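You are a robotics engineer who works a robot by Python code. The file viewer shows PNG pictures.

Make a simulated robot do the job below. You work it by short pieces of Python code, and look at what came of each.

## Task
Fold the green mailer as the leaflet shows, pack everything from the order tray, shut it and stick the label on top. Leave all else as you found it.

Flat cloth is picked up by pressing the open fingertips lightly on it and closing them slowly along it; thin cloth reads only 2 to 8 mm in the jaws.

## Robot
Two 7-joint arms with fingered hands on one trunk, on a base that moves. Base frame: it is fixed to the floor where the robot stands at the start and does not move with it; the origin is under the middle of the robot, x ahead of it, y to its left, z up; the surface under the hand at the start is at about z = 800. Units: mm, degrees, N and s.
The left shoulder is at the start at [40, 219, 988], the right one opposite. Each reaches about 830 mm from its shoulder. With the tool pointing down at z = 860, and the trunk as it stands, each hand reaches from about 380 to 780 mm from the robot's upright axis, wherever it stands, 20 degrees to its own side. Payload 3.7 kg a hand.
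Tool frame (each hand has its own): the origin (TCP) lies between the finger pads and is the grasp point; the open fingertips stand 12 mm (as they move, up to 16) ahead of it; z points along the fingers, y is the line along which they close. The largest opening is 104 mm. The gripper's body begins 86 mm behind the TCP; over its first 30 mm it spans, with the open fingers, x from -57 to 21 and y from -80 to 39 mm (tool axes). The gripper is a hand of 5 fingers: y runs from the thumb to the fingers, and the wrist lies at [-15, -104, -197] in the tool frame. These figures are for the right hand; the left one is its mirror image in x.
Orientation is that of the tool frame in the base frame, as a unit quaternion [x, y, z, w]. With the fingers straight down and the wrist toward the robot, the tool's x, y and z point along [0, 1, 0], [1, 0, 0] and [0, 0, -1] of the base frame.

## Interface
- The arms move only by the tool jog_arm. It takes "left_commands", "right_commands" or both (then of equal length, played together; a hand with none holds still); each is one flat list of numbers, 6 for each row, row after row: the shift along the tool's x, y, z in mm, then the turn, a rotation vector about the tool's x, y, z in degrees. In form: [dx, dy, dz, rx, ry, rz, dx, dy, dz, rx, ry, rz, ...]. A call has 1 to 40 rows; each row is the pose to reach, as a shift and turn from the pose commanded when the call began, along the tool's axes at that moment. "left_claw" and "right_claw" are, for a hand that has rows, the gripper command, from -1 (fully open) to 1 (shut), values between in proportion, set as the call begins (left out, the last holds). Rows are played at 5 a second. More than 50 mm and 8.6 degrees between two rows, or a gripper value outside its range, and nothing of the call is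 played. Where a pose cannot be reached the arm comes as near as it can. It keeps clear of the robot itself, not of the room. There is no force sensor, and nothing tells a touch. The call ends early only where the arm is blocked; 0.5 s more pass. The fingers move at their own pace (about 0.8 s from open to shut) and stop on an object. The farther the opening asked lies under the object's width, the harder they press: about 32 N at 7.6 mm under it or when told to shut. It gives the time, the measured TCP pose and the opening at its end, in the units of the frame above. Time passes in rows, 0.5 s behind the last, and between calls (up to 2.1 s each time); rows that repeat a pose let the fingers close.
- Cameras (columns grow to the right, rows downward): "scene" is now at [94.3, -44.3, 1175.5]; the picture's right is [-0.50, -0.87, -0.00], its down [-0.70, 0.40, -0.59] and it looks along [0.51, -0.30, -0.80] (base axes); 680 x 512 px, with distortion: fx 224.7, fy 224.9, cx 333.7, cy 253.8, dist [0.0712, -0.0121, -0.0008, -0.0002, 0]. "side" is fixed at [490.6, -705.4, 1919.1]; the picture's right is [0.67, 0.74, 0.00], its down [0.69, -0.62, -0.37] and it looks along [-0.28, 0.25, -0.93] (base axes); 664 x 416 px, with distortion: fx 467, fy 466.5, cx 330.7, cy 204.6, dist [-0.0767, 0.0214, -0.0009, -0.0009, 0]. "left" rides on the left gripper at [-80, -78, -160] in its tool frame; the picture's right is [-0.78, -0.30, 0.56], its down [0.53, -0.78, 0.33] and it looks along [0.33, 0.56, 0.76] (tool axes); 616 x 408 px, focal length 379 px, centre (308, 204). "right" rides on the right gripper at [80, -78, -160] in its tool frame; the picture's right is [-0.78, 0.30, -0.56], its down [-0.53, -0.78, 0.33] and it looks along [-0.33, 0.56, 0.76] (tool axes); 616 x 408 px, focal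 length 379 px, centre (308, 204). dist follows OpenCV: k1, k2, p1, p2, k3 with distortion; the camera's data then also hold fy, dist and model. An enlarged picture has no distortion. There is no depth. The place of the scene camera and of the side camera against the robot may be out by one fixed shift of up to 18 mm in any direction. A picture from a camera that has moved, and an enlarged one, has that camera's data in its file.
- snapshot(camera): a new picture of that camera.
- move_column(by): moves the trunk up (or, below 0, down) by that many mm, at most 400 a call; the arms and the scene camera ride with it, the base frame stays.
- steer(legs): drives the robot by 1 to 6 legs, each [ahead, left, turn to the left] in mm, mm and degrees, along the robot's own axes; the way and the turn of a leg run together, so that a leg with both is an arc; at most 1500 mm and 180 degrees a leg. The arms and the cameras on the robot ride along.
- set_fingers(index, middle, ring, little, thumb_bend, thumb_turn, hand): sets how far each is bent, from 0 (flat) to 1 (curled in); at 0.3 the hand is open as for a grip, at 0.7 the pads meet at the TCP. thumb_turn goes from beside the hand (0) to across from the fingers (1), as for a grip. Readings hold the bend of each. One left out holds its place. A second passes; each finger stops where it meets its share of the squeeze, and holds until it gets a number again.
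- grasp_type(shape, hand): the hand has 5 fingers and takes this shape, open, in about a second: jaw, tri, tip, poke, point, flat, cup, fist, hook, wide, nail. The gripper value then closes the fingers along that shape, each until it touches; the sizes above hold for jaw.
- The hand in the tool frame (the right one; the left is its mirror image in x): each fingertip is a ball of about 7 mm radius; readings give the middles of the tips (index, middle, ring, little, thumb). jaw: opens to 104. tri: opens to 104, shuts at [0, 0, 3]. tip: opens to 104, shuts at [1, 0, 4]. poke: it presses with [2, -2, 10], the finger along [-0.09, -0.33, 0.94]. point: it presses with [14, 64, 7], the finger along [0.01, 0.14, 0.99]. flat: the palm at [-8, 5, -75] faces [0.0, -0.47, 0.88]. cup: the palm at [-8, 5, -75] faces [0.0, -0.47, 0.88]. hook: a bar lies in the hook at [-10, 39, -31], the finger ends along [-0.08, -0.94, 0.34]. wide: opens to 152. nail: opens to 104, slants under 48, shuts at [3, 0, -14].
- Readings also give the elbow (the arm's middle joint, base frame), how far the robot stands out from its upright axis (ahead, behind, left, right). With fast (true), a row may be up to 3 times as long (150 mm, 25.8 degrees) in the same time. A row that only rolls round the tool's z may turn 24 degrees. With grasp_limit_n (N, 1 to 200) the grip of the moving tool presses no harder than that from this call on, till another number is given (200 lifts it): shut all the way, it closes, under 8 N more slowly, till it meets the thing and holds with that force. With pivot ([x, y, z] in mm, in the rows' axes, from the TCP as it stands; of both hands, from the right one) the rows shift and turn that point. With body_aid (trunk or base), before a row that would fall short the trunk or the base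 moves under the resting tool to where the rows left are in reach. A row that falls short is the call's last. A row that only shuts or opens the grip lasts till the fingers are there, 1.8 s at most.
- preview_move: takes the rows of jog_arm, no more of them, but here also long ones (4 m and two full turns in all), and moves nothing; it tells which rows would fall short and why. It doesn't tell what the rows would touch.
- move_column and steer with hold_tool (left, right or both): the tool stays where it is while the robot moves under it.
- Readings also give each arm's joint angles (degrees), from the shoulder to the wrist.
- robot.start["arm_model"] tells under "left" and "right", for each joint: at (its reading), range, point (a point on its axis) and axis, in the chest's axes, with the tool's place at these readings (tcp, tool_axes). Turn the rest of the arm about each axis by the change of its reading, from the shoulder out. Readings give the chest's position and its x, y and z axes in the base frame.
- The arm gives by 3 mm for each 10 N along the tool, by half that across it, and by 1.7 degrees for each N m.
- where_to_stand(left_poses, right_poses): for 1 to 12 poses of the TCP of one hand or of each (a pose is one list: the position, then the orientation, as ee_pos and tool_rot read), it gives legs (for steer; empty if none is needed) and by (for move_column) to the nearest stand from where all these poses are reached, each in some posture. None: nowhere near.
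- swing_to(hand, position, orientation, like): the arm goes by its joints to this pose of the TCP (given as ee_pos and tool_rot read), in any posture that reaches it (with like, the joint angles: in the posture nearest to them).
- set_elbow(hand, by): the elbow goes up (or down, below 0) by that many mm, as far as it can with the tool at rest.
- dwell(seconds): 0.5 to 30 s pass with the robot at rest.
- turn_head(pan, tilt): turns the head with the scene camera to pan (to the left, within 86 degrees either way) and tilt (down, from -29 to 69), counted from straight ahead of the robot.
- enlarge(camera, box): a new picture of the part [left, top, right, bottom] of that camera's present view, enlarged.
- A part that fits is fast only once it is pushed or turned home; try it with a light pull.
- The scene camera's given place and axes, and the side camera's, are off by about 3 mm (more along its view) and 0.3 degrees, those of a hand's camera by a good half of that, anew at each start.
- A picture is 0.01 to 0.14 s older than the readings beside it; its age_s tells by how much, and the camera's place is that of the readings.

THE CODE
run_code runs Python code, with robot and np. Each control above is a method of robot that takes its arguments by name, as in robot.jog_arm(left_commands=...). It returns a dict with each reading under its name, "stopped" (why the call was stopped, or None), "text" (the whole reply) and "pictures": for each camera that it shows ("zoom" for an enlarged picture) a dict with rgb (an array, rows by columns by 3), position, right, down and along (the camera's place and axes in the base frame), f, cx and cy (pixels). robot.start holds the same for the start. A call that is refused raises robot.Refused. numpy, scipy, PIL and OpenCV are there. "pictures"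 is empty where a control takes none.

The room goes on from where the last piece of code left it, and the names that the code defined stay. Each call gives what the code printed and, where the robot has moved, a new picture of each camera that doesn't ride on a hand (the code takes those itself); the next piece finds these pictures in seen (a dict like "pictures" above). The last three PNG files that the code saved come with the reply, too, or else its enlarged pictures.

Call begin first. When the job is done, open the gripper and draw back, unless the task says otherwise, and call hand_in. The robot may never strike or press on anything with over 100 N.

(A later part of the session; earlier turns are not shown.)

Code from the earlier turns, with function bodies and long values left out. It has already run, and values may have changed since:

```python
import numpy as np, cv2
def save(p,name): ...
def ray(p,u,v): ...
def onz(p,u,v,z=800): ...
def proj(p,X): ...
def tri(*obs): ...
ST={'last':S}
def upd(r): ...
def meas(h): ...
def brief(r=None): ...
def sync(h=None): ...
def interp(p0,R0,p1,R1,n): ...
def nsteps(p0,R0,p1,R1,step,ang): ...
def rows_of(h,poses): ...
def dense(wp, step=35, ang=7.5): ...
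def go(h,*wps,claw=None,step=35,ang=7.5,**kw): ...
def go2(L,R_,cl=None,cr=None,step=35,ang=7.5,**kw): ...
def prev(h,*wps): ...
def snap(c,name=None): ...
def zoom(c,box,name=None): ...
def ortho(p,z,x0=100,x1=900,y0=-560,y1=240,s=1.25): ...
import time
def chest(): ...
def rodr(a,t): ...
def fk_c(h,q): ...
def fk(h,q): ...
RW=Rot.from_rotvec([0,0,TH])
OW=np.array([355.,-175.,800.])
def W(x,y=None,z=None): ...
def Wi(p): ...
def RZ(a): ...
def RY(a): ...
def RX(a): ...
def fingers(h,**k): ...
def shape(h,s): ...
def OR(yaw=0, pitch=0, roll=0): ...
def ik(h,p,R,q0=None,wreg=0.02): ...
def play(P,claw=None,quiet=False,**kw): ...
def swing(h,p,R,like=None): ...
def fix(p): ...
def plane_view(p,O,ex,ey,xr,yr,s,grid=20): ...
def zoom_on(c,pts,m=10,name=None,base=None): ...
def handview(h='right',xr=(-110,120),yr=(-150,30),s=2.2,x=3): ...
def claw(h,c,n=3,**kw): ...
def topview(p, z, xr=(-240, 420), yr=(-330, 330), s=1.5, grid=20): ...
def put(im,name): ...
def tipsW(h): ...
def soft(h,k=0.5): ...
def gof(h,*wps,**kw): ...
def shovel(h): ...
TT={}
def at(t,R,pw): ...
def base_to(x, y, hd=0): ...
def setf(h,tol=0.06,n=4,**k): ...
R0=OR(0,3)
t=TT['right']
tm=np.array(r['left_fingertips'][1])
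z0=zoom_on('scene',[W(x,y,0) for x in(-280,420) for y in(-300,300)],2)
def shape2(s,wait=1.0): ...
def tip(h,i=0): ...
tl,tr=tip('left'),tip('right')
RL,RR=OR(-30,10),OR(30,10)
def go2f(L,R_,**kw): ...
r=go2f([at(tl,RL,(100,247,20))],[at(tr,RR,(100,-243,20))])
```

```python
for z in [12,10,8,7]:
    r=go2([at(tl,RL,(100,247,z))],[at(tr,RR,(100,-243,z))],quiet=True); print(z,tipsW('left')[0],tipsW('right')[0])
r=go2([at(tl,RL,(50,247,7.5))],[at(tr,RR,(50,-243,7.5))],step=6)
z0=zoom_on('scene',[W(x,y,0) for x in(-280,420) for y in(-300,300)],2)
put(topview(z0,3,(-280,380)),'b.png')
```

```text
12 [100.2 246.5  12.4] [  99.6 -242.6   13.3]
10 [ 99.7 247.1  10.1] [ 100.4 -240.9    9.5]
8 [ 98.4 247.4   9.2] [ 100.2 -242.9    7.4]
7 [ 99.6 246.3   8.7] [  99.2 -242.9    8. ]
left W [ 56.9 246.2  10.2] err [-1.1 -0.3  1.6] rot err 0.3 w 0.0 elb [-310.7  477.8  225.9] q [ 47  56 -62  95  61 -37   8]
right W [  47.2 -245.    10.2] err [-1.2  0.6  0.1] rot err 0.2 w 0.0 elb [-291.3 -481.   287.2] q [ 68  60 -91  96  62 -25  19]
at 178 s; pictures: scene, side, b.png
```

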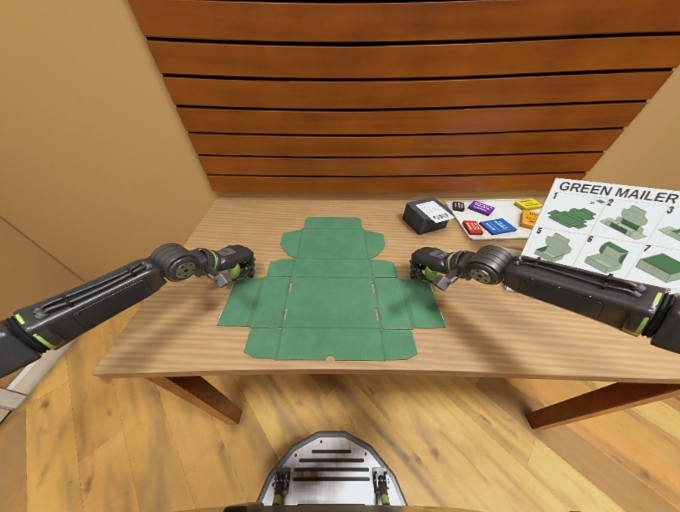

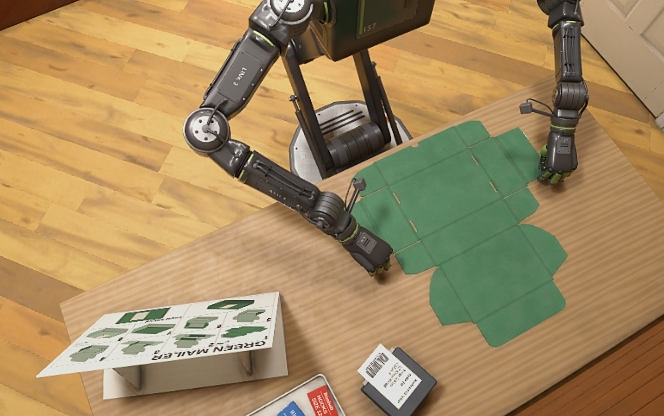

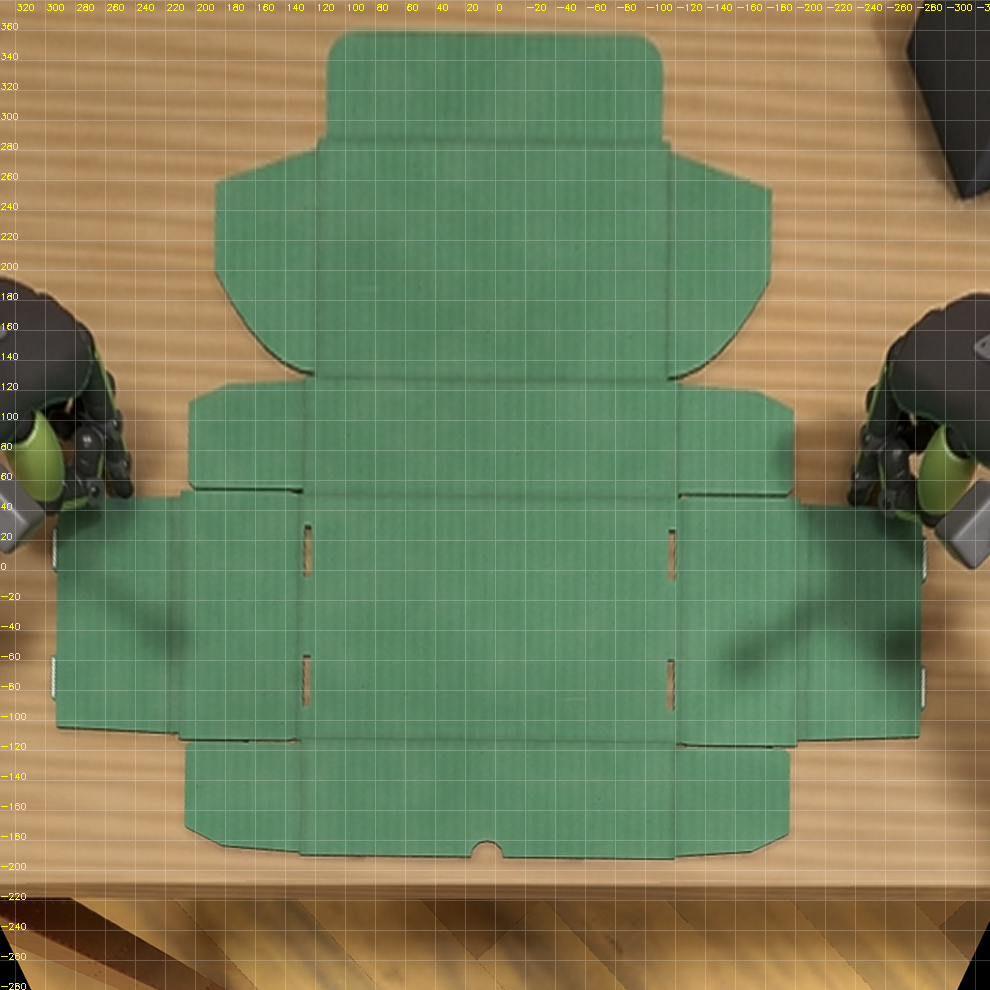

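```python
r=go2([at(tl,RL,(-14,247,7.5))],[at(tr,RR,(-11.5,-243,7.5))],step=6)
r=go2([at(tl,RL,(-8,247,12))],[at(tr,RR,(-6,-243,12))],step=6,quiet=True)
r=go2f([at(tl,RL,(0,280,120))],[at(tr,RR,(0,-260,120))])
base_to(-640,0)
z0=zoom_on('scene',[W(x,y,0) for x in(-280,320) for y in(-300,300)],2)
put(topview(z0,3,(-280,320)),'b.png')
```

```text
left W [ -8.2 246.7  11.4] err [-2.2  0.1  2.8] rot err 0.3 w 0.0 elb [-353.3  501.6  239.4] q [ 40  65 -59 109  52 -35  19]
right W [ -14.8 -244.     9.8] err [-1.6  1.6 -0.3] rot err 0.2 w 0.0 elb [-336.7 -502.7  288.2] q [ 62  69 -87 110  48 -27  31]
left W [  7.3 279.1 120.5] err [-0.7 -0.5 -0.6] rot err 0.2 w 0.0 elb [-355.2  517.1  284.9] q [ 54  71 -56 111  73 -46   9]
right W [  -2.6 -260.2  122.4] err [-1.   2.3 -0.2] rot err 0.2 w 0.0 elb [-352.1 -512.6  327.8] q [ 78  74 -86 114  72 -39  17]
base W [-645.3    8.1] -0.29999999999999716 None []
at 185 s; pictures: scene, side, b.png
```

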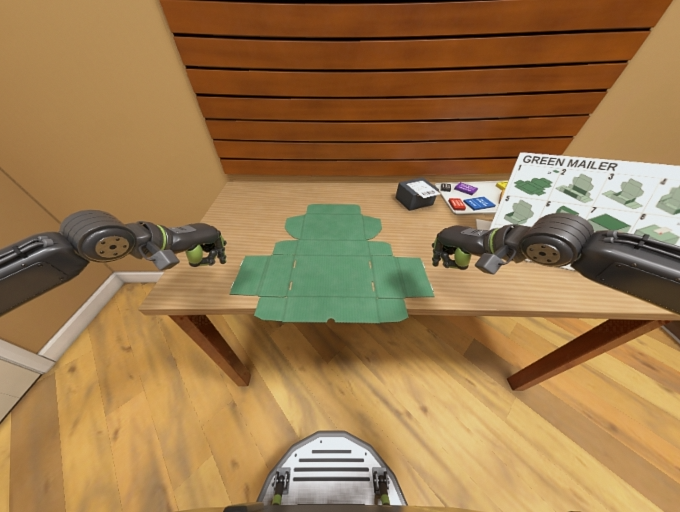

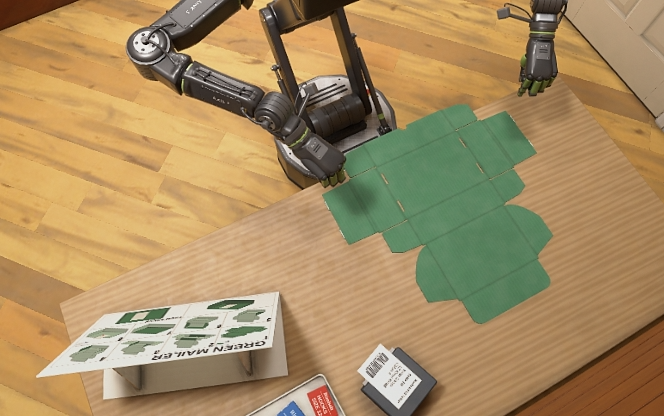

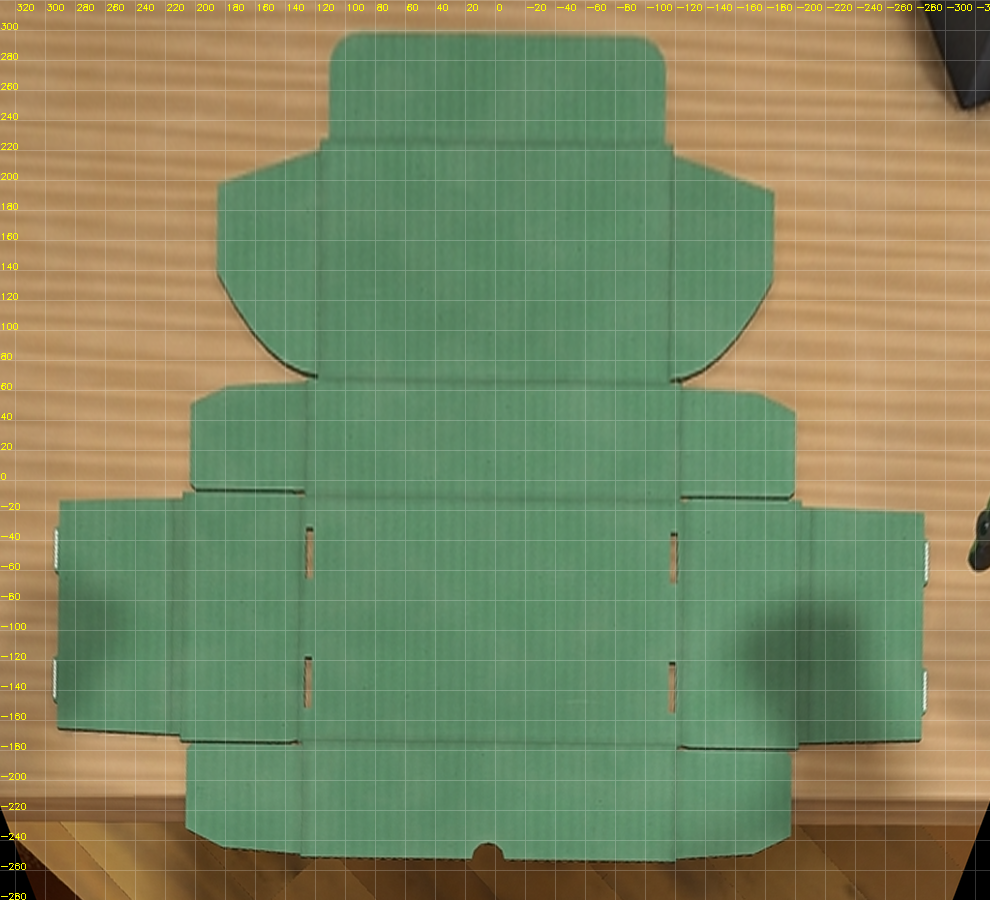

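```python
BX={'x':-94.,'y':3.,'a':-0.8}
def B(x,y=None,z=None):
    v=np.array(x if y is None else [x,y,z],float); return W(np.array([BX['x'],BX['y'],0])+RZ(BX['a']).apply(v))
def Bi(p): return RZ(-BX['a']).apply(Wi(p)-np.array([BX['x'],BX['y'],0]))
def OB(yaw=0,pitch=0,roll=0): return OR(yaw+BX['a'],pitch,roll)
def atB(t,R,pb): return (B(pb)-R.apply(t),R)
def tipsB(h):
    p,R=meas(h); return np.array([Bi(p+R.apply(t)) for t in ST['last'][h+'_fingertips']])
def shovel(h):
    shape(h,'nail'); upd(robot.dwell(seconds=1)); claw(h,0.4,6)
    r=setf(h,index=0,middle=0,ring=0,little=0,tol=0.03)
    print(r[h+'_fingertips'],r[h+'_bend']); return np.array(r[h+'_fingertips'][4])
shape('left','jaw')
t=TT['right']=shovel('right')
r=gof('left',(B(10,90,100),OB(-90,0)),claw=-1)
r=gof('left',(B(10,60,25),None)); r=go('left',(B(10,60,10),None),step=4)
R0=OB(0,15)
r=gof('right',atB(t,R0,(-180,-70,80)))
r=gof('right',atB(t,R0,(-180,-70,-13)),step=20)
r=go('right',atB(t,R0,(-153,-70,-13)),step=8)
print(tipsB('right'))
p=snap('right','a.png')
```

```text
[[12.7, 95.8, -24.0], [-11.1, 105.9, -19.4], [-33.0, 98.4, -24.2], [-53.0, 76.2, -36.8], [1.7, -24.4, -14.8]] [0.0, 0.0, 0.0, 0.0, 0.42, 1.0]
left W [-82.9  92.3 100.3] err [-0.2 -0.6  0.3] rot err 0.4 w 97.2 elb [-324.2  338.4  262.4] q [ 71  24 -62  63  97 -79 -59]
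left W [-81.6  62.6  24.4] err [ 1.5 -0.2 -0.6] rot err 0.1 w 97.2 elb [-324.9  309.4  231.2] q [ 66  19 -65  57  95 -72 -63]
left W [-84.5  62.5  14.9] err [-1.3 -0.4  4.9] rot err 0.4 w 97.2 elb [-327.3  311.1  226.4] q [ 65  19 -65  56  95 -71 -65]
right W [-246.8  -66.7   71.7] err [ 0.7 -0.2 -0.3] rot err 0.3 w 105.8 elb [-368.6 -370.   211.8] q [  60   33  -89  135    9 -103   92]
right W [-247.4  -68.2  -22.7] err [ 0.2 -1.6 -1.7] rot err 0.3 w 105.8 elb [-389.1 -372.2  176.4] q [ 52  33 -97 124  -4 -92  96]
right W [-221.2  -67.8  -19.6] err [-0.6 -0.8  1.4] rot err 0.3 w 105.8 elb [-385.2 -369.   183.5] q [ 54  33 -96 121  -1 -88  96]
[[ -40.   -59.9   28.5]
 [ -29.   -83.7   26.6]
 [ -37.4 -105.6   29.2]
 [ -61.3 -126.    34.9]
 [-153.6  -70.9  -11.6]]
at 207 s; pictures: scene, side, a.png
```

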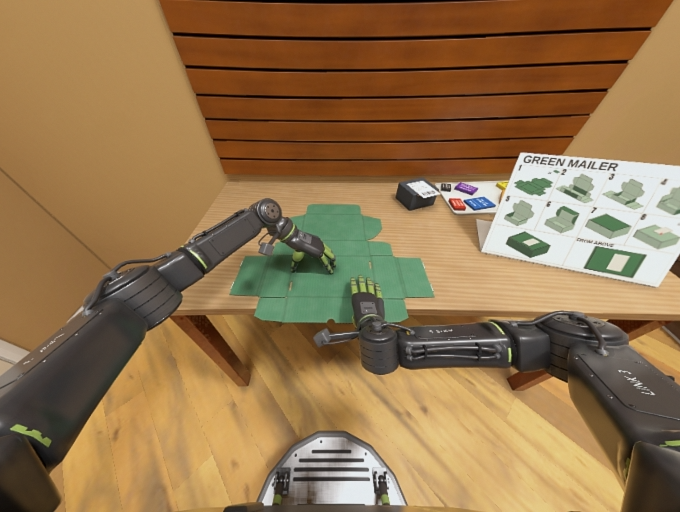

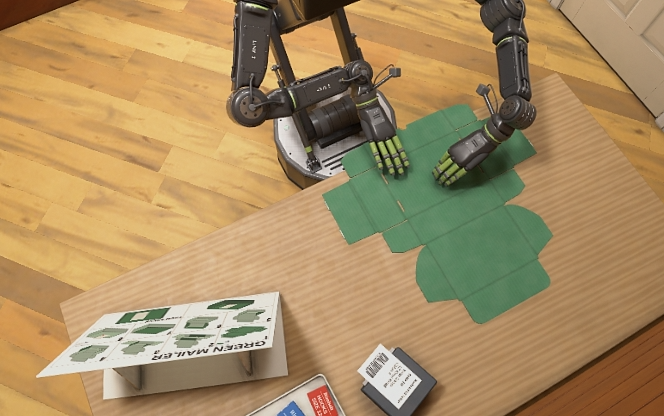

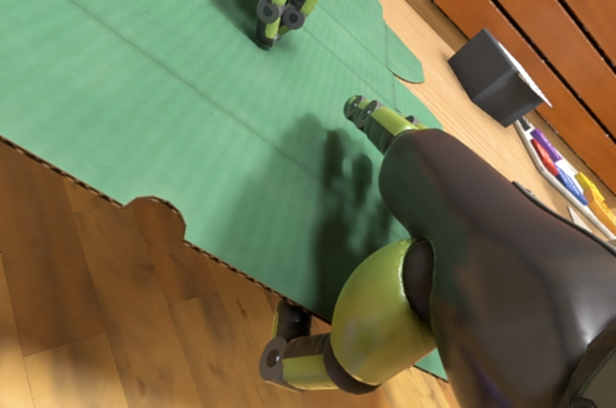

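```python
def fw(th,rho,y=-70,d=9):
    a=np.radians(th); return (-81-rho*np.cos(a)-d*np.sin(a), y, 1.5+rho*np.sin(a)-d*np.cos(a))
path=[(0,72),(5,71),(10,70),(15,68),(20,67),(25,66),(30,65),(35,65),(40,65),(45,65)]
r=go('right',*[atB(t,R0,fw(a,b)) for a,b in path])
print(tipsB('right')[4],tipsB('left')[[0,1,4]])
p=snap('right','a.png'); p=snap('left','b.png')
```

```text
right W [-202.7  -69.6   34.1] err [-1.8 -2.4  1. ] rot err 0.3 w 110.0 elb [-371.5 -375.6  209.9] q [ 60  34 -91 124   7 -91  92]
[-138.3  -73.5   39.6] [[  7.1   2.   16.8]
 [ 25.6  -1.3  16.3]
 [ 12.  119.6  16.1]]
at 211 s; pictures: scene, side, a.png, b.png
```

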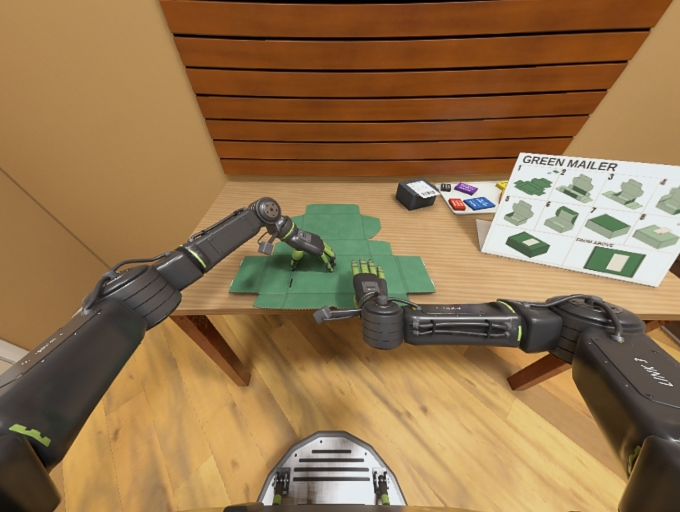

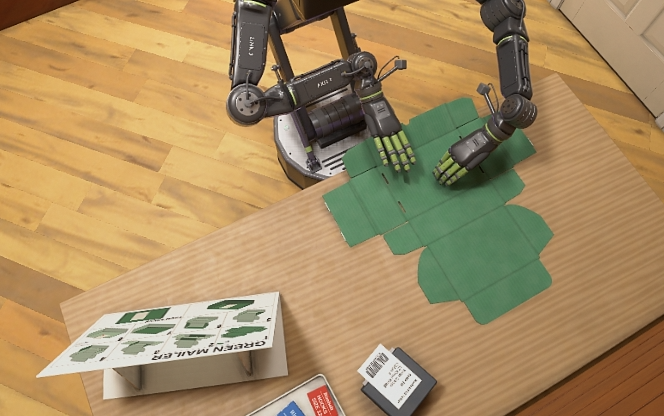

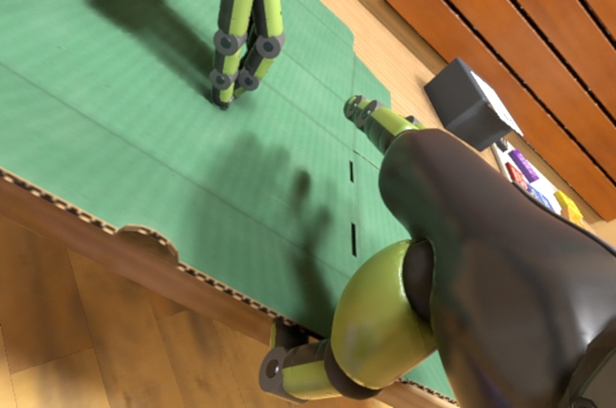

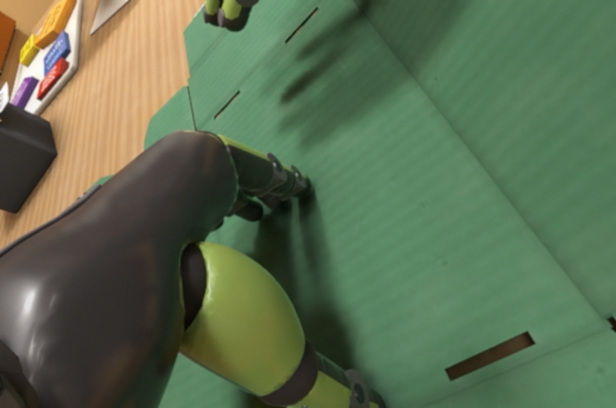

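```python
r=go('left',(B(10,60,8),None),step=4)
path=[(50,67),(55,68),(60,68),(65,68),(70,67)]
r=go('right',*[atB(t,R0,fw(a,b)) for a,b in path])
print(tipsB('right')[4],tipsB('left')[[0,1,4]],tip('right',4))
p=snap('right','a.png'); p=snap('left','b.png')
```

```text
left W [-80.8  60.3  17.5] err [ 2.3 -2.5  9.5] rot err 1.6 w 91.7 elb [-328.   308.8  227.6] q [ 65  19 -65  56  95 -70 -65]
right W [-182.2  -70.1   53.8] err [-2.2 -2.6  0.4] rot err 0.3 w 110.2 elb [-359.3 -373.7  220.6] q [ 62  34 -88 122  11 -90  89]
[-117.8  -73.7   59.3] [[  6.4   0.1  15. ]
 [ 23.8  -0.1  12.1]
 [ 10.8 115.4  12.2]] [  0.6 -28.1 -13.3]
at 216 s; pictures: scene, side, a.png, b.png
```

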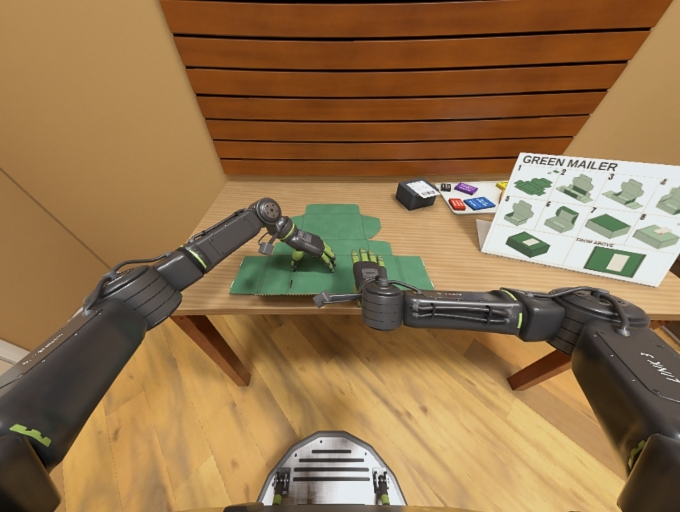

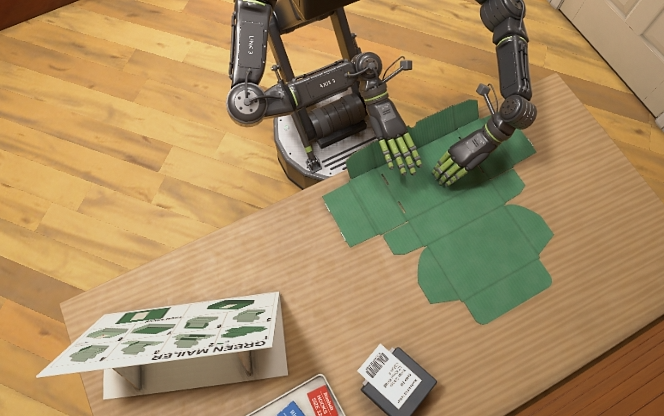

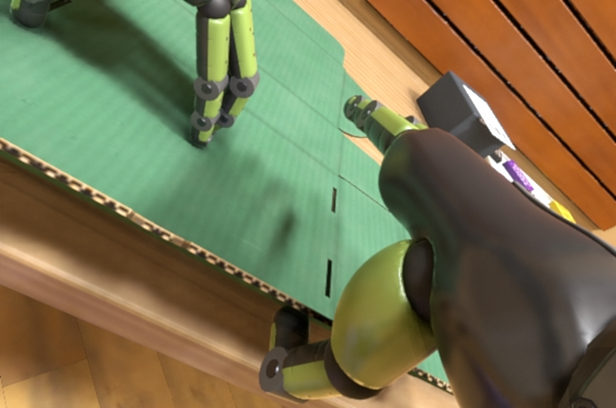

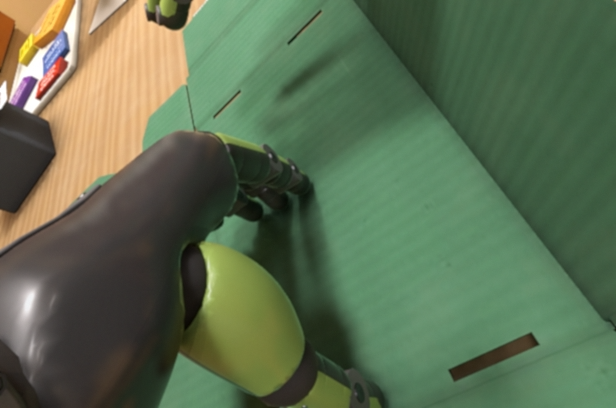

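```python
path=[(a,65) for a in range(75,101,5)]
r=go('right',*[atB(t,R0,fw(a,b)) for a,b in path])
print(tipsB('right')[4],tipsB('left')[[0,1,4]],tip('right',4))
p=snap('right','a.png')
path=[(a,63) for a in range(105,126,5)]
r=go('right',*[atB(t,R0,fw(a,b)) for a,b in path])
print(tipsB('right')[4],tipsB('left')[[0,1,4]],tip('right',4))
p=snap('right','b.png'); p=snap('left','c.png')
```

```text
right W [-146.7  -68.9   59.9] err [-0.5 -1.   0.8] rot err 0.3 w 110.2 elb [-354.  -369.6  232. ] q [ 65  33 -87 117  15 -85  86]
[-82.3 -72.1  65.4] [[  4.7  -0.7  12.6]
 [ 21.6   1.7  10.9]
 [  9.8 117.    9.8]] [  0.6 -28.1 -13.3]
right W [-121.3  -68.9   55.6] err [-1.4 -0.6  5.3] rot err 0.5 w 108.9 elb [-351.3 -364.5  230.9] q [ 65  32 -86 111  16 -81  84]
[-55.9 -70.1  63.1] [[  5.1   2.4  13.2]
 [ 21.4   1.3  10.4]
 [ 10.4 120.1  10.6]] [  2.3 -26.6 -15. ]
at 222 s; pictures: scene, side, a.png, b.png, c.png
```

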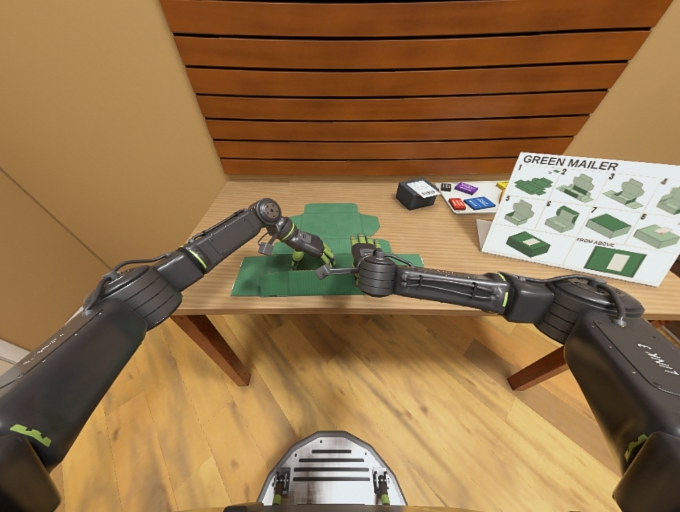

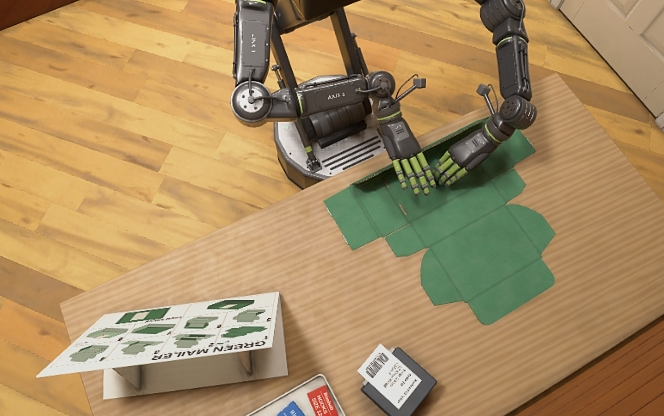

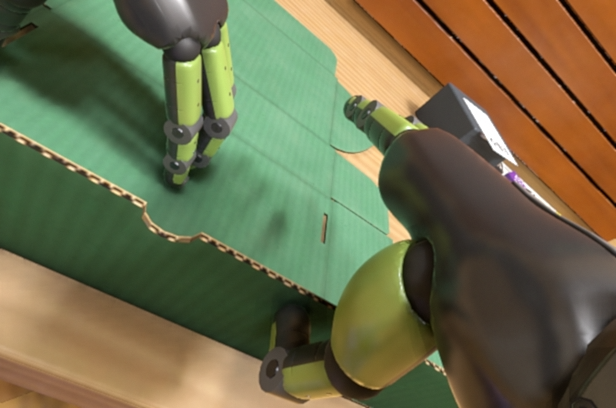

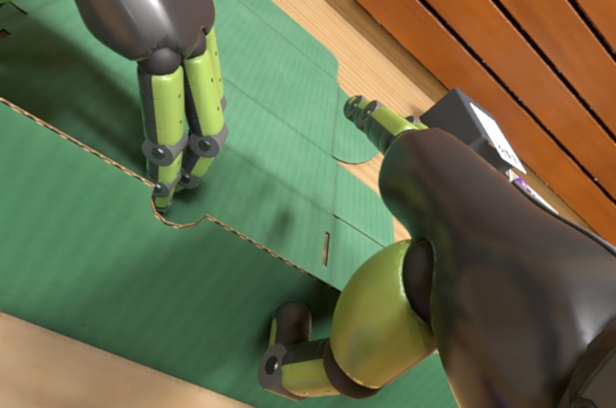

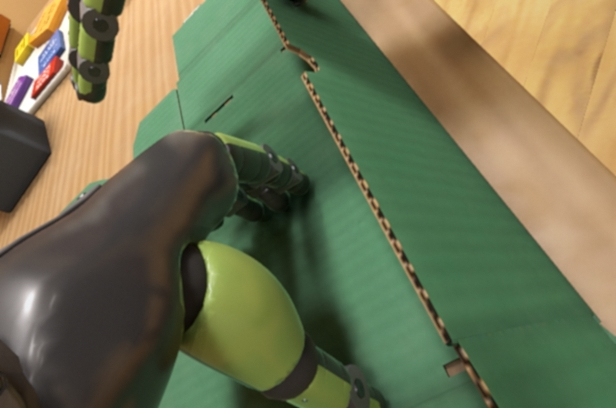

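```python
def Hm(R=None,t=(0,0,0)):
    M=np.eye(4); 
    if R is not None: M[:3,:3]=R.as_matrix()
    M[:3,3]=t; return M
# each panel frame: x outward from hinge, y along hinge, z inner normal; mid-plane
def child(P,org,yaw,ang): return P@Hm(RZ(yaw),org)@Hm(RY(-ang))
ANG=dict(F=0,Bk=0,eFL=0,eFR=0,eBL=0,eBR=0,SL=0,SR=0,rL=0,rR=0,iL=0,iR=0,lid=0,tuck=0,dL=0,dR=0)
def rect(l,w): return [(0,-w),(l,-w),(l,w),(0,w)]
def model(A=None,bx=None):
    A={**ANG,**(A or {})}; bx=bx or BX
    T0=Hm(RW,OW)@Hm(RZ(bx['a']),(bx['x'],bx['y'],1.5+bx.get('z',0))); Pn={}
    Pn['base']=(T0,[(-81,-127.8),(81,-127.8),(81,127.8),(-81,127.8)])
    for sx in(1,-1):
        for sy in (1,-1): Pn['slot%d%d'%(sx,sy)]=(T0,[(sx*26.5,sy*119.2),(sx*60,sy*119.2),(sx*60,sy*123.8),(sx*26.5,sy*123.8)])
    F=child(T0,(-81,0,0),180,A['F']); Pn['F']=(F,[(0,-125),(77.5,-125),(77.5,-10.5),(67,0),(77.5,10.5),(77.5,125),(0,125)])
    K=child(T0,(81,0,0),0,A['Bk']); Pn['Bk']=(K,rect(78.5,125))
    ear=lambda s:[(0,s*2.5),(73,s*2.5),(76.5,s*6),(76.5,s*60),(52,s*72),(0,s*76)]
    Pn['eFL']=(child(F,(0,-125,0),-90,A['eFL']),ear(1)); Pn['eFR']=(child(F,(0,125,0),90,A['eFR']),ear(-1))
    Pn['eBL']=(child(K,(0,125,0),90,A['eBL']),ear(-1)); Pn['eBR']=(child(K,(0,-125,0),-90,A['eBR']),ear(1))
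    for s,n in((1,'L'),(-1,'R')):
        Sd=child(T0,(0,s*127.8,0),90*s,A['S'+n]); Pn['S'+n]=(Sd,rect(78.5,83))
        Rm=child(Sd,(78.5,0,0),0,A['r'+n]); Pn['r'+n]=(Rm,rect(6.2,78.7))
        Pn['i'+n]=(child(Rm,(6.2,0,0),0,A['i'+n]),[(0,-78.7),(75.5,-76),(75.5,-59),(79,-57),(79,-29),(75.5,-27),(75.5,27),(79,29),(79,57),(75.5,59),(75.5,76),(0,78.7)])
    L=child(K,(78.5,0,0),0,A['lid']); Pn['lid']=(L,rect(159,117.3))
    Pn['tuck']=(child(L,(159,0,0),0,A['tuck']),[(0,-112),(53,-112),(66,-107),(72.5,-94),(72.5,94),(66,107),(53,112),(0,112)])
    dust=lambda s:[(0,s*2),(12,s*4),(26,s*12),(42,s*28),(56,s*48),(68,s*69),(68,s*129),(0,s*153)]
    Pn['dL']=(child(L,(0,117.3,0),90,A['dL']),dust(-1)); Pn['dR']=(child(L,(0,-117.3,0),-90,A['dR']),dust(1))
    return Pn
def mp(Pn,n,x,y,z=0): return (Pn[n][0]@np.array([x,y,z,1.]))[:3]
def overlay(p,A=None,bx=None,only=None,sc=1,col=(255,40,255)):
    im=np.asarray(p['rgb']).astype(np.uint8).copy()
    if sc!=1: im=cv2.resize(im,None,fx=sc,fy=sc,interpolation=cv2.INTER_CUBIC)
    for n,(T,pl_) in model(A,bx).items():
        if only and not any(n.startswith(o) for o in only): continue
        pts=np.array([(T@np.array([a,b,0,1.]))[:3] for a,b in pl_]); pts=np.vstack([pts,pts[:1]])
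        d=np.vstack([np.linspace(pts[i],pts[i+1],6) for i in range(len(pts)-1)])
        if ((d-np.array(p['position']))@np.array(p['along'])).min()<20: continue
        uv=(proj(p,d)+0.5)*sc-0.5
        cv2.polylines(im,[np.round(uv*8).astype(np.int32)],False,col,1,cv2.LINE_AA,3)
    return im
def bzoom(c='scene',xr=(-170,200),yr=(-300,300),zr=(0,90),name=None): return zoom_on(c,[B(x,y,z) for x in xr for y in yr for z in zr],2,name)
pA=snap('right')
path=[(a,65) for a in range(115,44,-10)]
r=go('right',*[atB(t,R0,fw(a,b)) for a,b in path])
p=snap('right'); 
put(overlay(pA,dict(F=118),sc=1.5),'a.png');put(overlay(p,dict(F=80),sc=1.5),'b.png');put(overlay(snap('left'),dict(F=80),sc=1.5),'c.png')
```

```text
right W [-202.3  -66.8   35. ] err [-1.4  0.4  1.9] rot err 0.3 w 105.9 elb [-371.3 -372.3  206.4] q [ 59  33 -90 124   7 -91  91]
at 227 s; pictures: scene, side, a.png, b.png, c.png
```

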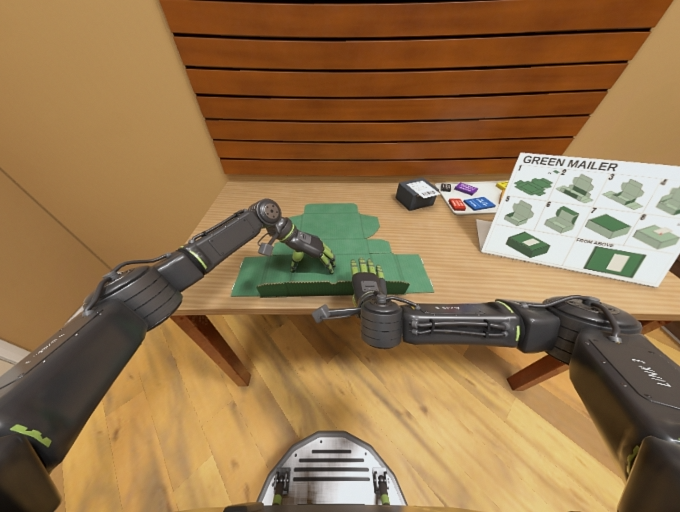

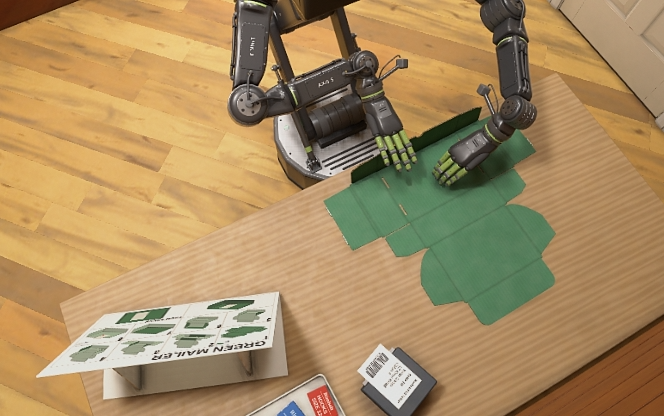

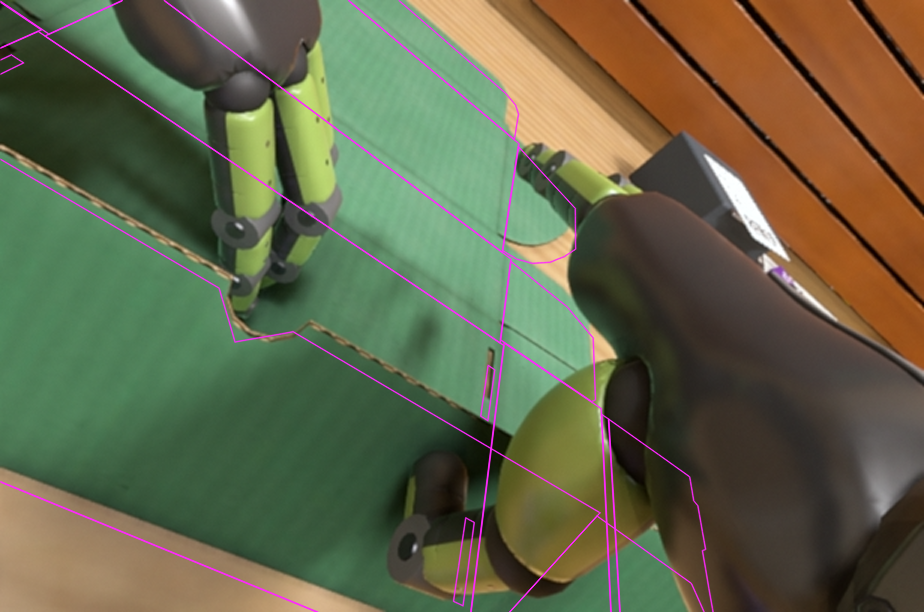

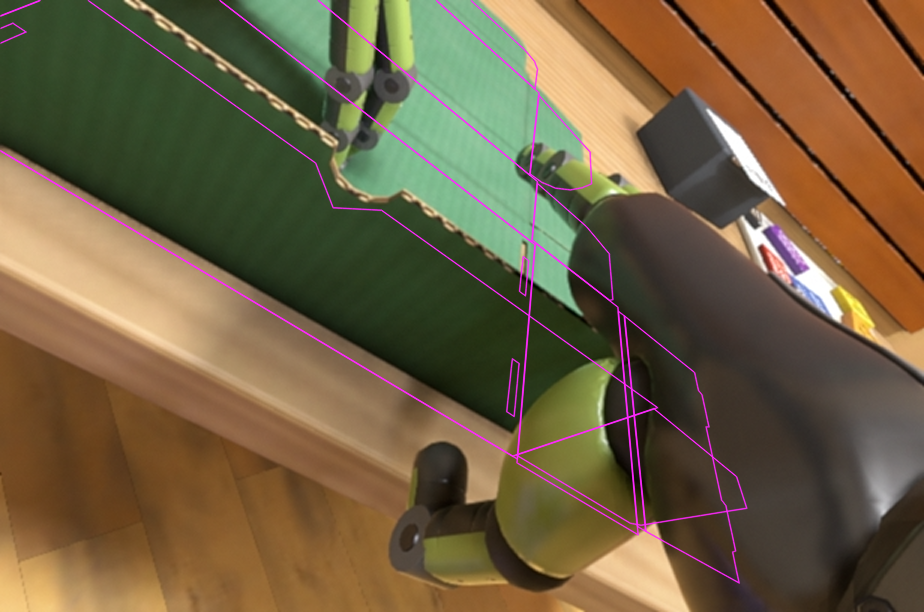

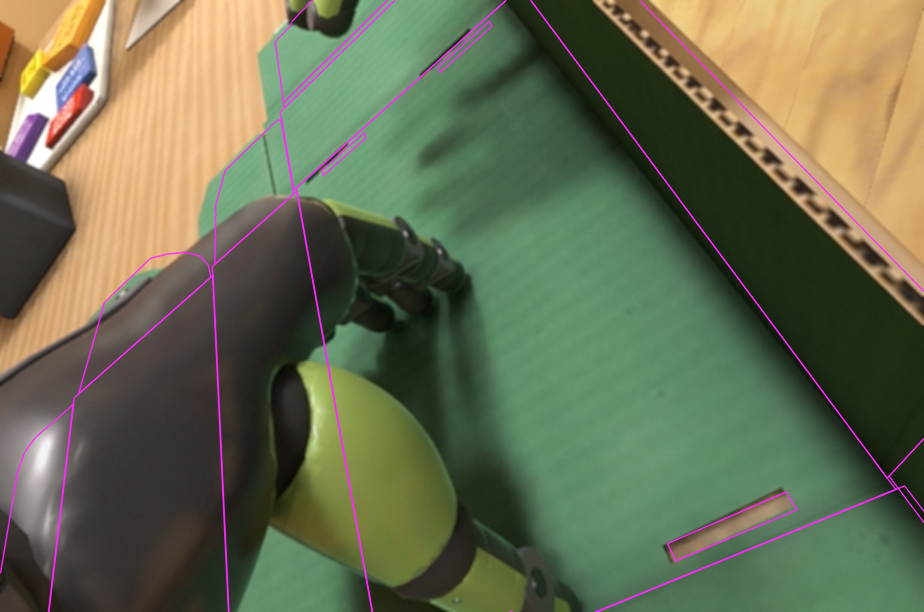

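```python
soft('right')
r=gof('right',atB(t,R0,(-150,-100,130)))
r=gof('right',atB(t,OB(40,15),(-100,-300,150)))
r=go('left',(B(10,60,30),None),step=8); soft('left')
r=gof('left',(B(10,90,130),None),(B(0,280,160),OB(-60,10)))
zs=bzoom(xr=(-100,400),name='a.png')
zd=bzoom('side',xr=(-100,400),name='b.png')
```

```text
right W [-218.4  -96.4  123.4] err [-0.3  0.6  1.4] rot err 0.3 w 105.8 elb [-362.6 -401.2  253.3] q [ 68  39 -83 136  21 -99  88]
right W [-174.2 -282.4  140.8] err [ 1.6 -2.8 -1.2] rot err 0.4 w 105.8 elb [-541.9 -527.7  330. ] q [ 74  81 -80 113  96 -34 -14]
left W [-84.1  61.2  29.5] err [-0.9 -1.6 -0.5] rot err 0.2 w 95.8 elb [-324.8  311.6  230.9] q [ 66  20 -65  58  94 -72 -62]
left W [-89.6 283.7 161.4] err [0.5 0.7 1.4] rot err 0.4 w 95.8 elb [-424.4  471.8  278.8] q [ 64  55 -51  78 105 -70 -47]
at 236 s; pictures: scene, side, a.png, b.png
```

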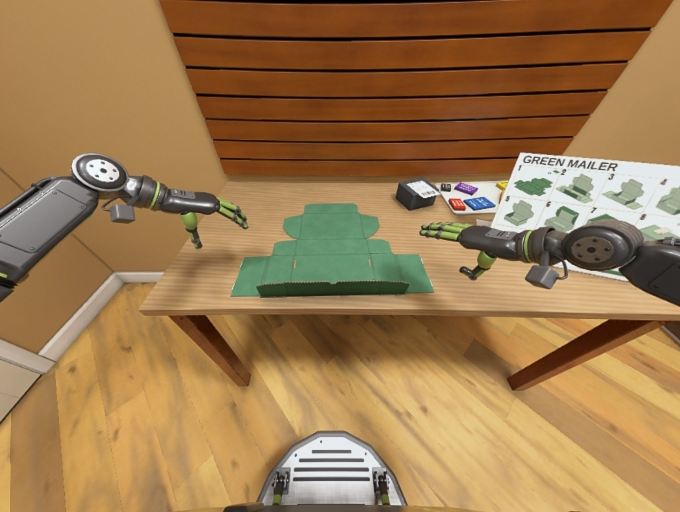

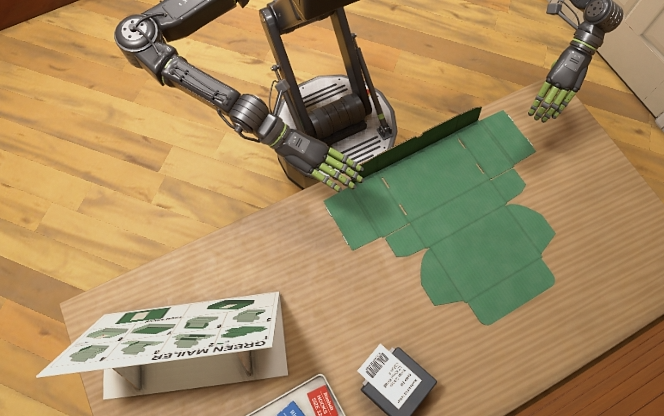

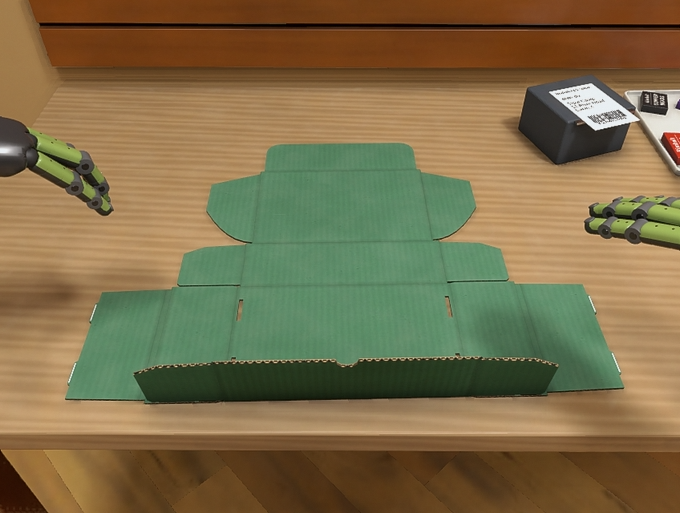

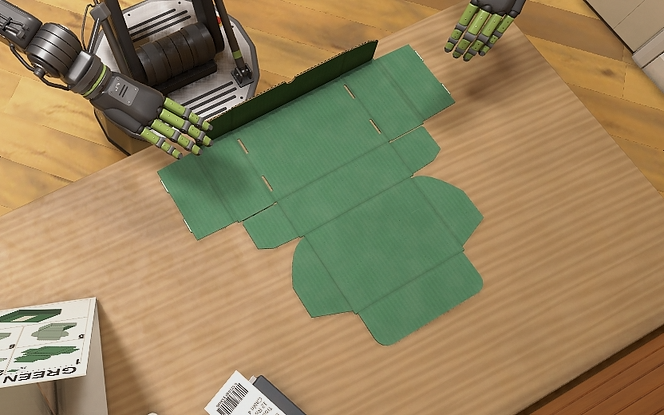

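```python
from scipy.optimize import minimize
def masks(p):
    a=np.asarray(p['rgb']).astype(float); R_,G,B_=a[...,0],a[...,1],a[...,2]
    green=(G>R_*1.15+2)&(B_>R_*0.75)&(G>B_*1.1)
    wood=(R_>G*1.1)&(G>B_*1.1)&(R_>50)
    return green,wood
def render(p,A,bx,ss=2):
    H,Wd=np.asarray(p['rgb']).shape[:2]; m=np.zeros((H*ss,Wd*ss),np.uint8)
    pos=np.array(p['position']); Rc=np.array([p['right'],p['down'],p['along']])
    for n,(T,pl_) in model(A,bx).items():
        if n.startswith('slot'): continue
        for zz in(-1.4,1.4):
            P=np.c_[np.array(pl_,float),np.full(len(pl_),zz),np.ones(len(pl_))]@T.T
            c=(P[:,:3]-pos)@Rc.T
            if c[:,2].min()<15: continue
            uv=c[:,:2]/c[:,2:]*p['f']+np.array([p['cx'],p['cy']])
            cv2.fillPoly(m,[np.round(((uv+0.5)*ss-0.5)*16).astype(np.int32)],255,cv2.LINE_8,4)
    return cv2.resize(m,(Wd,H),interpolation=cv2.INTER_AREA)/255.
def fit(ps,free,A0=None,pose=True,clicks=(),apply=True):
    ms=[masks(p) for p in ps]; A0={**ANG,**(A0 or {})}
    def unpack(v):
        bx=dict(BX); k=0
        if pose: bx.update(x=v[0],y=v[1],a=v[2]/4); k=3
        return {**A0,**dict(zip(free,v[k:]))},bx
    def cost(v):
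        A,bx=unpack(v); c=0
        for p,(g,w) in zip(ps,ms):
            m=render(p,A,bx); c+=(m*w).sum()+((1-m)*g).sum()
        if clicks:
            Pn=model(A,bx)
            for p,n,loc,uv in clicks: c+=30*np.sum((proj(p,mp(Pn,n,*loc))[0]-np.array(uv))**2)**0.5
        return c
    v=np.array(([BX['x'],BX['y'],BX['a']*4] if pose else [])+[A0[k] for k in free],float); c=cost(v)
    for st in(8,4,2,1,0.5):
        for it in range(12):
            imp=False
            for i in range(len(v)):
                for sg in(1,-1):
                    while True:
                        u=v.copy();u[i]+=sg*st;cu=cost(u)
                        if cu<c-1e-6: v,c,imp=u,cu,True
                        else: break
            if not imp: break
    A,bx=unpack(v)
    if apply: ANG.update(A); BX.update(bx)
    print('fit',{k:round(float(x),2) for k,x in bx.items()},{k:float(A[k]) for k in free},'cost',round(c)); return A,bx
t0=time.time()
ANG['F']=85
fit([zs],['F'],apply=False);fit([zd],['F'],apply=False);fit([zs,zd],['F']); print(time.time()-t0)
put(overlay(zs,sc=1.5),'a.png');put(overlay(zd,sc=1.5),'b.png')
```

```text
fit {'x': -85.5, 'y': 1.5, 'a': 1.45} {'F': 85.0} cost 625
fit {'x': -88.0, 'y': 0.5, 'a': 1.45} {'F': 121.0} cost 963
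fit {'x': -86.0, 'y': 1.0, 'a': 1.45} {'F': 85.0} cost 1938
1.936582326889038
at 236 s; pictures: a.png, b.png
```

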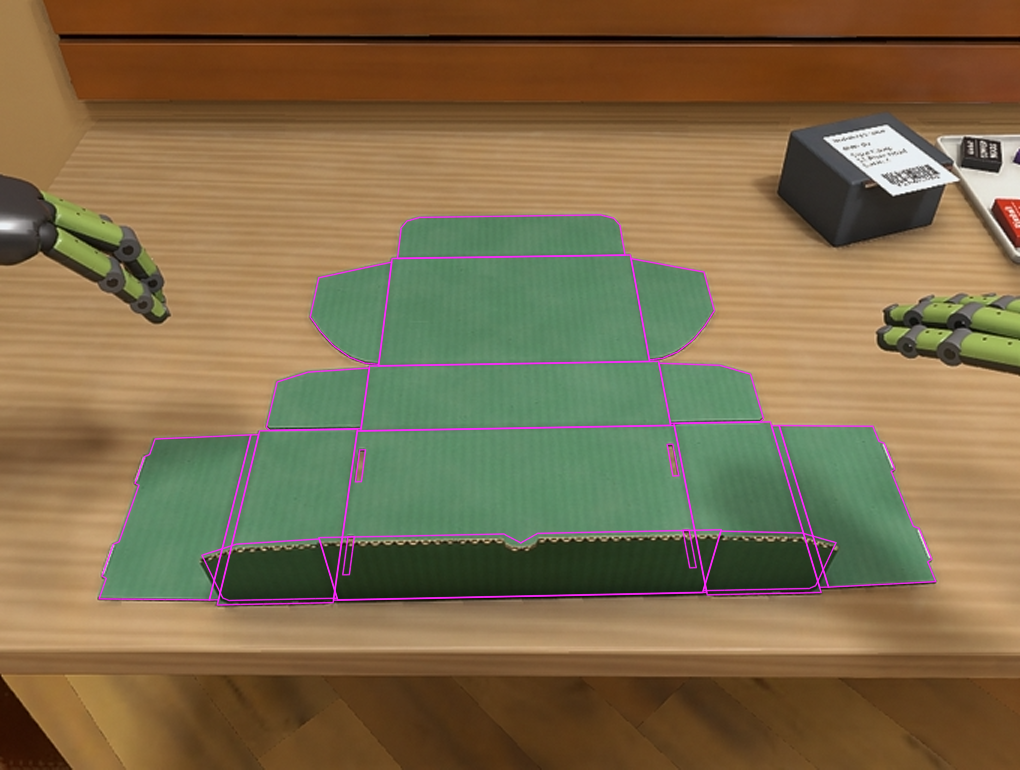

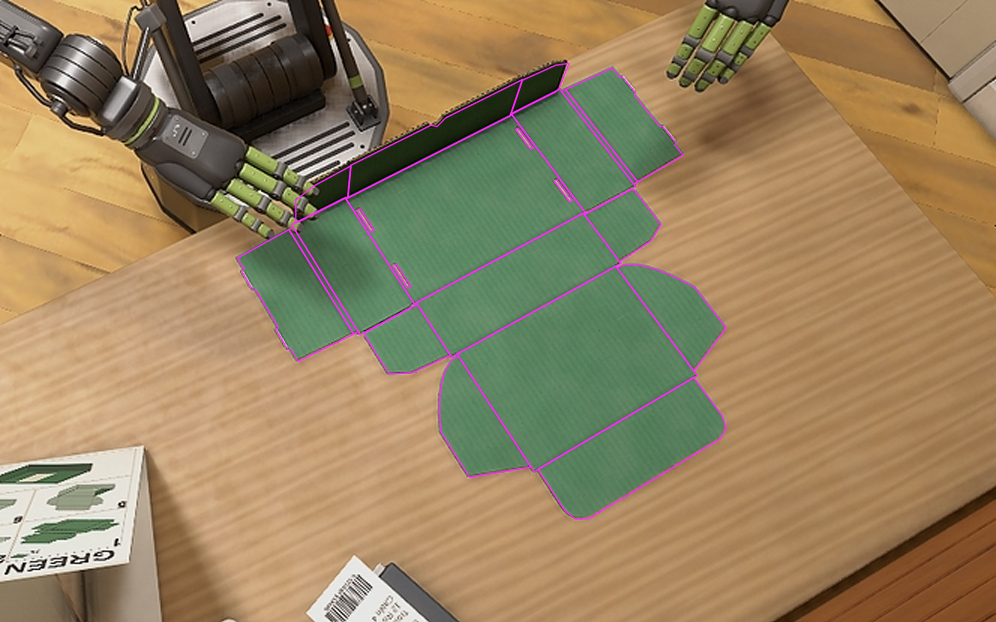

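```python
def masks(p):
    a=np.asarray(p['rgb']).astype(float); R_,G,B_=a[...,0],a[...,1],a[...,2]
    green=(G>R_*1.15+2)&((B_>R_*0.75)|(G<60))&(G>B_*1.1)
    wood=(R_>G*1.1)&(G>B_*1.1)&(R_>50)
    return green,wood
ANG['F']=82
CH={'o':None}
def chest():
    if CH['o'] is not None:
        x,y,hd,z=CH['o']; return W(x,y,z),(RW*RZ(hd)).as_matrix()
    r=ST['last']; return np.array(r['chest position'],float),np.array(r['chest axes'],float).T
QN=np.array([65,40,-60,80,80,-60,0.])
def ikpath(h,poses,stand=None,q0=None,verbose=True):
    CH['o']=stand; q=QN.copy() if q0 is None else np.array(q0,float); out=[]
    try:
        for p,R in poses:
            q,e,er=ik(h,p,R,q); pts=fk(h,q)[2]; out.append((q,e,er))
            if verbose: print(h,np.round(q).astype(int),'e %.0f %.0f'%(e,er),'elb',np.round(Wi(pts[3])),'wr',np.round(Wi(pts[5])))
    finally: CH['o']=None
    return out
tf=np.array([-12.,95.5,-23])
def bw(th,r,y,d=10):
    a=np.radians(th); return (81+r*np.cos(a)+d*np.sin(a),y,1.5+r*np.sin(a)-d*np.cos(a))
LP=[atB(tf,OB(-80,20),(200,230,12)),atB(tf,OB(-80,20),(215,105,12))]+[atB(tf,OB(-85,30),bw(a,134,100)) for a in(30,60,90,125)]
tm_=np.array([-10.5,58.5,4])
RP=[(B(-88,50,120),OB(0,0)),(B(-88,50,55),OB(0,0)),(B(-88,50,120),OB(0,-5)),atB(tm_,OB(10,5),(0,60,10))]
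for st in [(-520,130,-25,300),(-540,100,-25,260)]:
    print(st); ikpath('left',LP,st); ikpath('right',RP,st)
f=lambda P:[[float(x) for x in list(p)+list(R.as_quat())] for p,R in P]
print(robot.where_to_stand(left_poses=f(LP),right_poses=f(RP))['text'])
```

```text
(-520, 130, -25, 300)
left [ 22  58 -16  63 116 -69 -83] e 0 0 elb [-203.  518.  146.] wr [ 85. 484. 107.]
left [ 33  47 -25  66 104 -61 -70] e 0 0 elb [-171.  460.  124.] wr [104. 359. 107.]
left [ 33  45 -20  64 112 -67 -78] e 0 0 elb [-170.  452.  119.] wr [111. 368. 111.]
left [ 25  53 -17  84 113 -61 -65] e 0 0 elb [-195.  498.  132.] wr [ 66. 367. 164.]
left [ 11  61  -9 103 114 -52 -57] e 0 0 elb [-230.  543.  151.] wr [  0. 365. 186.]
left [-12  62   3 119 110 -44 -54] e 0 0 elb [-283.  573.  152.] wr [-79. 363. 168.]
right [  70    8  -70  125   44 -106   71] e 0 0 elb [-316. -235.  199.] wr [-279.   31.  317.]
right [ 64  11 -79 124  34 -99  71] e 0 0 elb [-337. -244.  166.] wr [-279.   31.  252.]
right [  71    7  -69  121   49 -107   69] e 0 0 elb [-312. -230.  203.] wr [-262.   31.  326.]
right [ 60  15 -84 119  26 -81  62] e 0 0 elb [-356. -253.  147.] wr [-263.   21.  196.]
(-540, 100, -25, 260)
left [ 31  61 -20  56 118 -75 -83] e 0 0 elb [-207.  490.  131.] wr [ 85. 484. 107.]
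left [ 39  51 -27  62 108 -66 -71] e 0 0 elb [-179.  440.  110.] wr [104. 359. 107.]
left [ 40  49 -22  59 115 -71 -78] e 0 0 elb [-176.  430.  106.] wr [111. 368. 111.]
left [ 31  58 -18  80 118 -66 -66] e 0 0 elb [-202.  478.  120.] wr [ 66. 367. 164.]
left [ 15  67  -9  99 122 -56 -59] e 0 0 elb [-242.  526.  143.] wr [  0. 365. 186.]
left [-13  63  14 117 115 -52 -54] e 0 0 elb [-302.  547.  121.] wr [-79. 363. 168.]
right [  79    2  -70  117   50 -105   74] e 0 0 elb [-310. -240.  208.] wr [-279.   31.  317.]
right [  73    5  -78  118   42 -100   75] e 0 0 elb [-323. -248.  171.] wr [-279.   31.  252.]
right [  79    1  -69  113   55 -106   72] e 0 0 elb [-307. -235.  210.] wr [-262.   31.  326.]
right [ 68   8 -84 114  33 -84  66] e 0 0 elb [-338. -259.  147.] wr [-263.   21.  196.]
legs: [[225.0, 75.0, 0.0], [0.0, 0.0, -15.0]]
by: -100.0
at 238 s; pictures: scene, side
```

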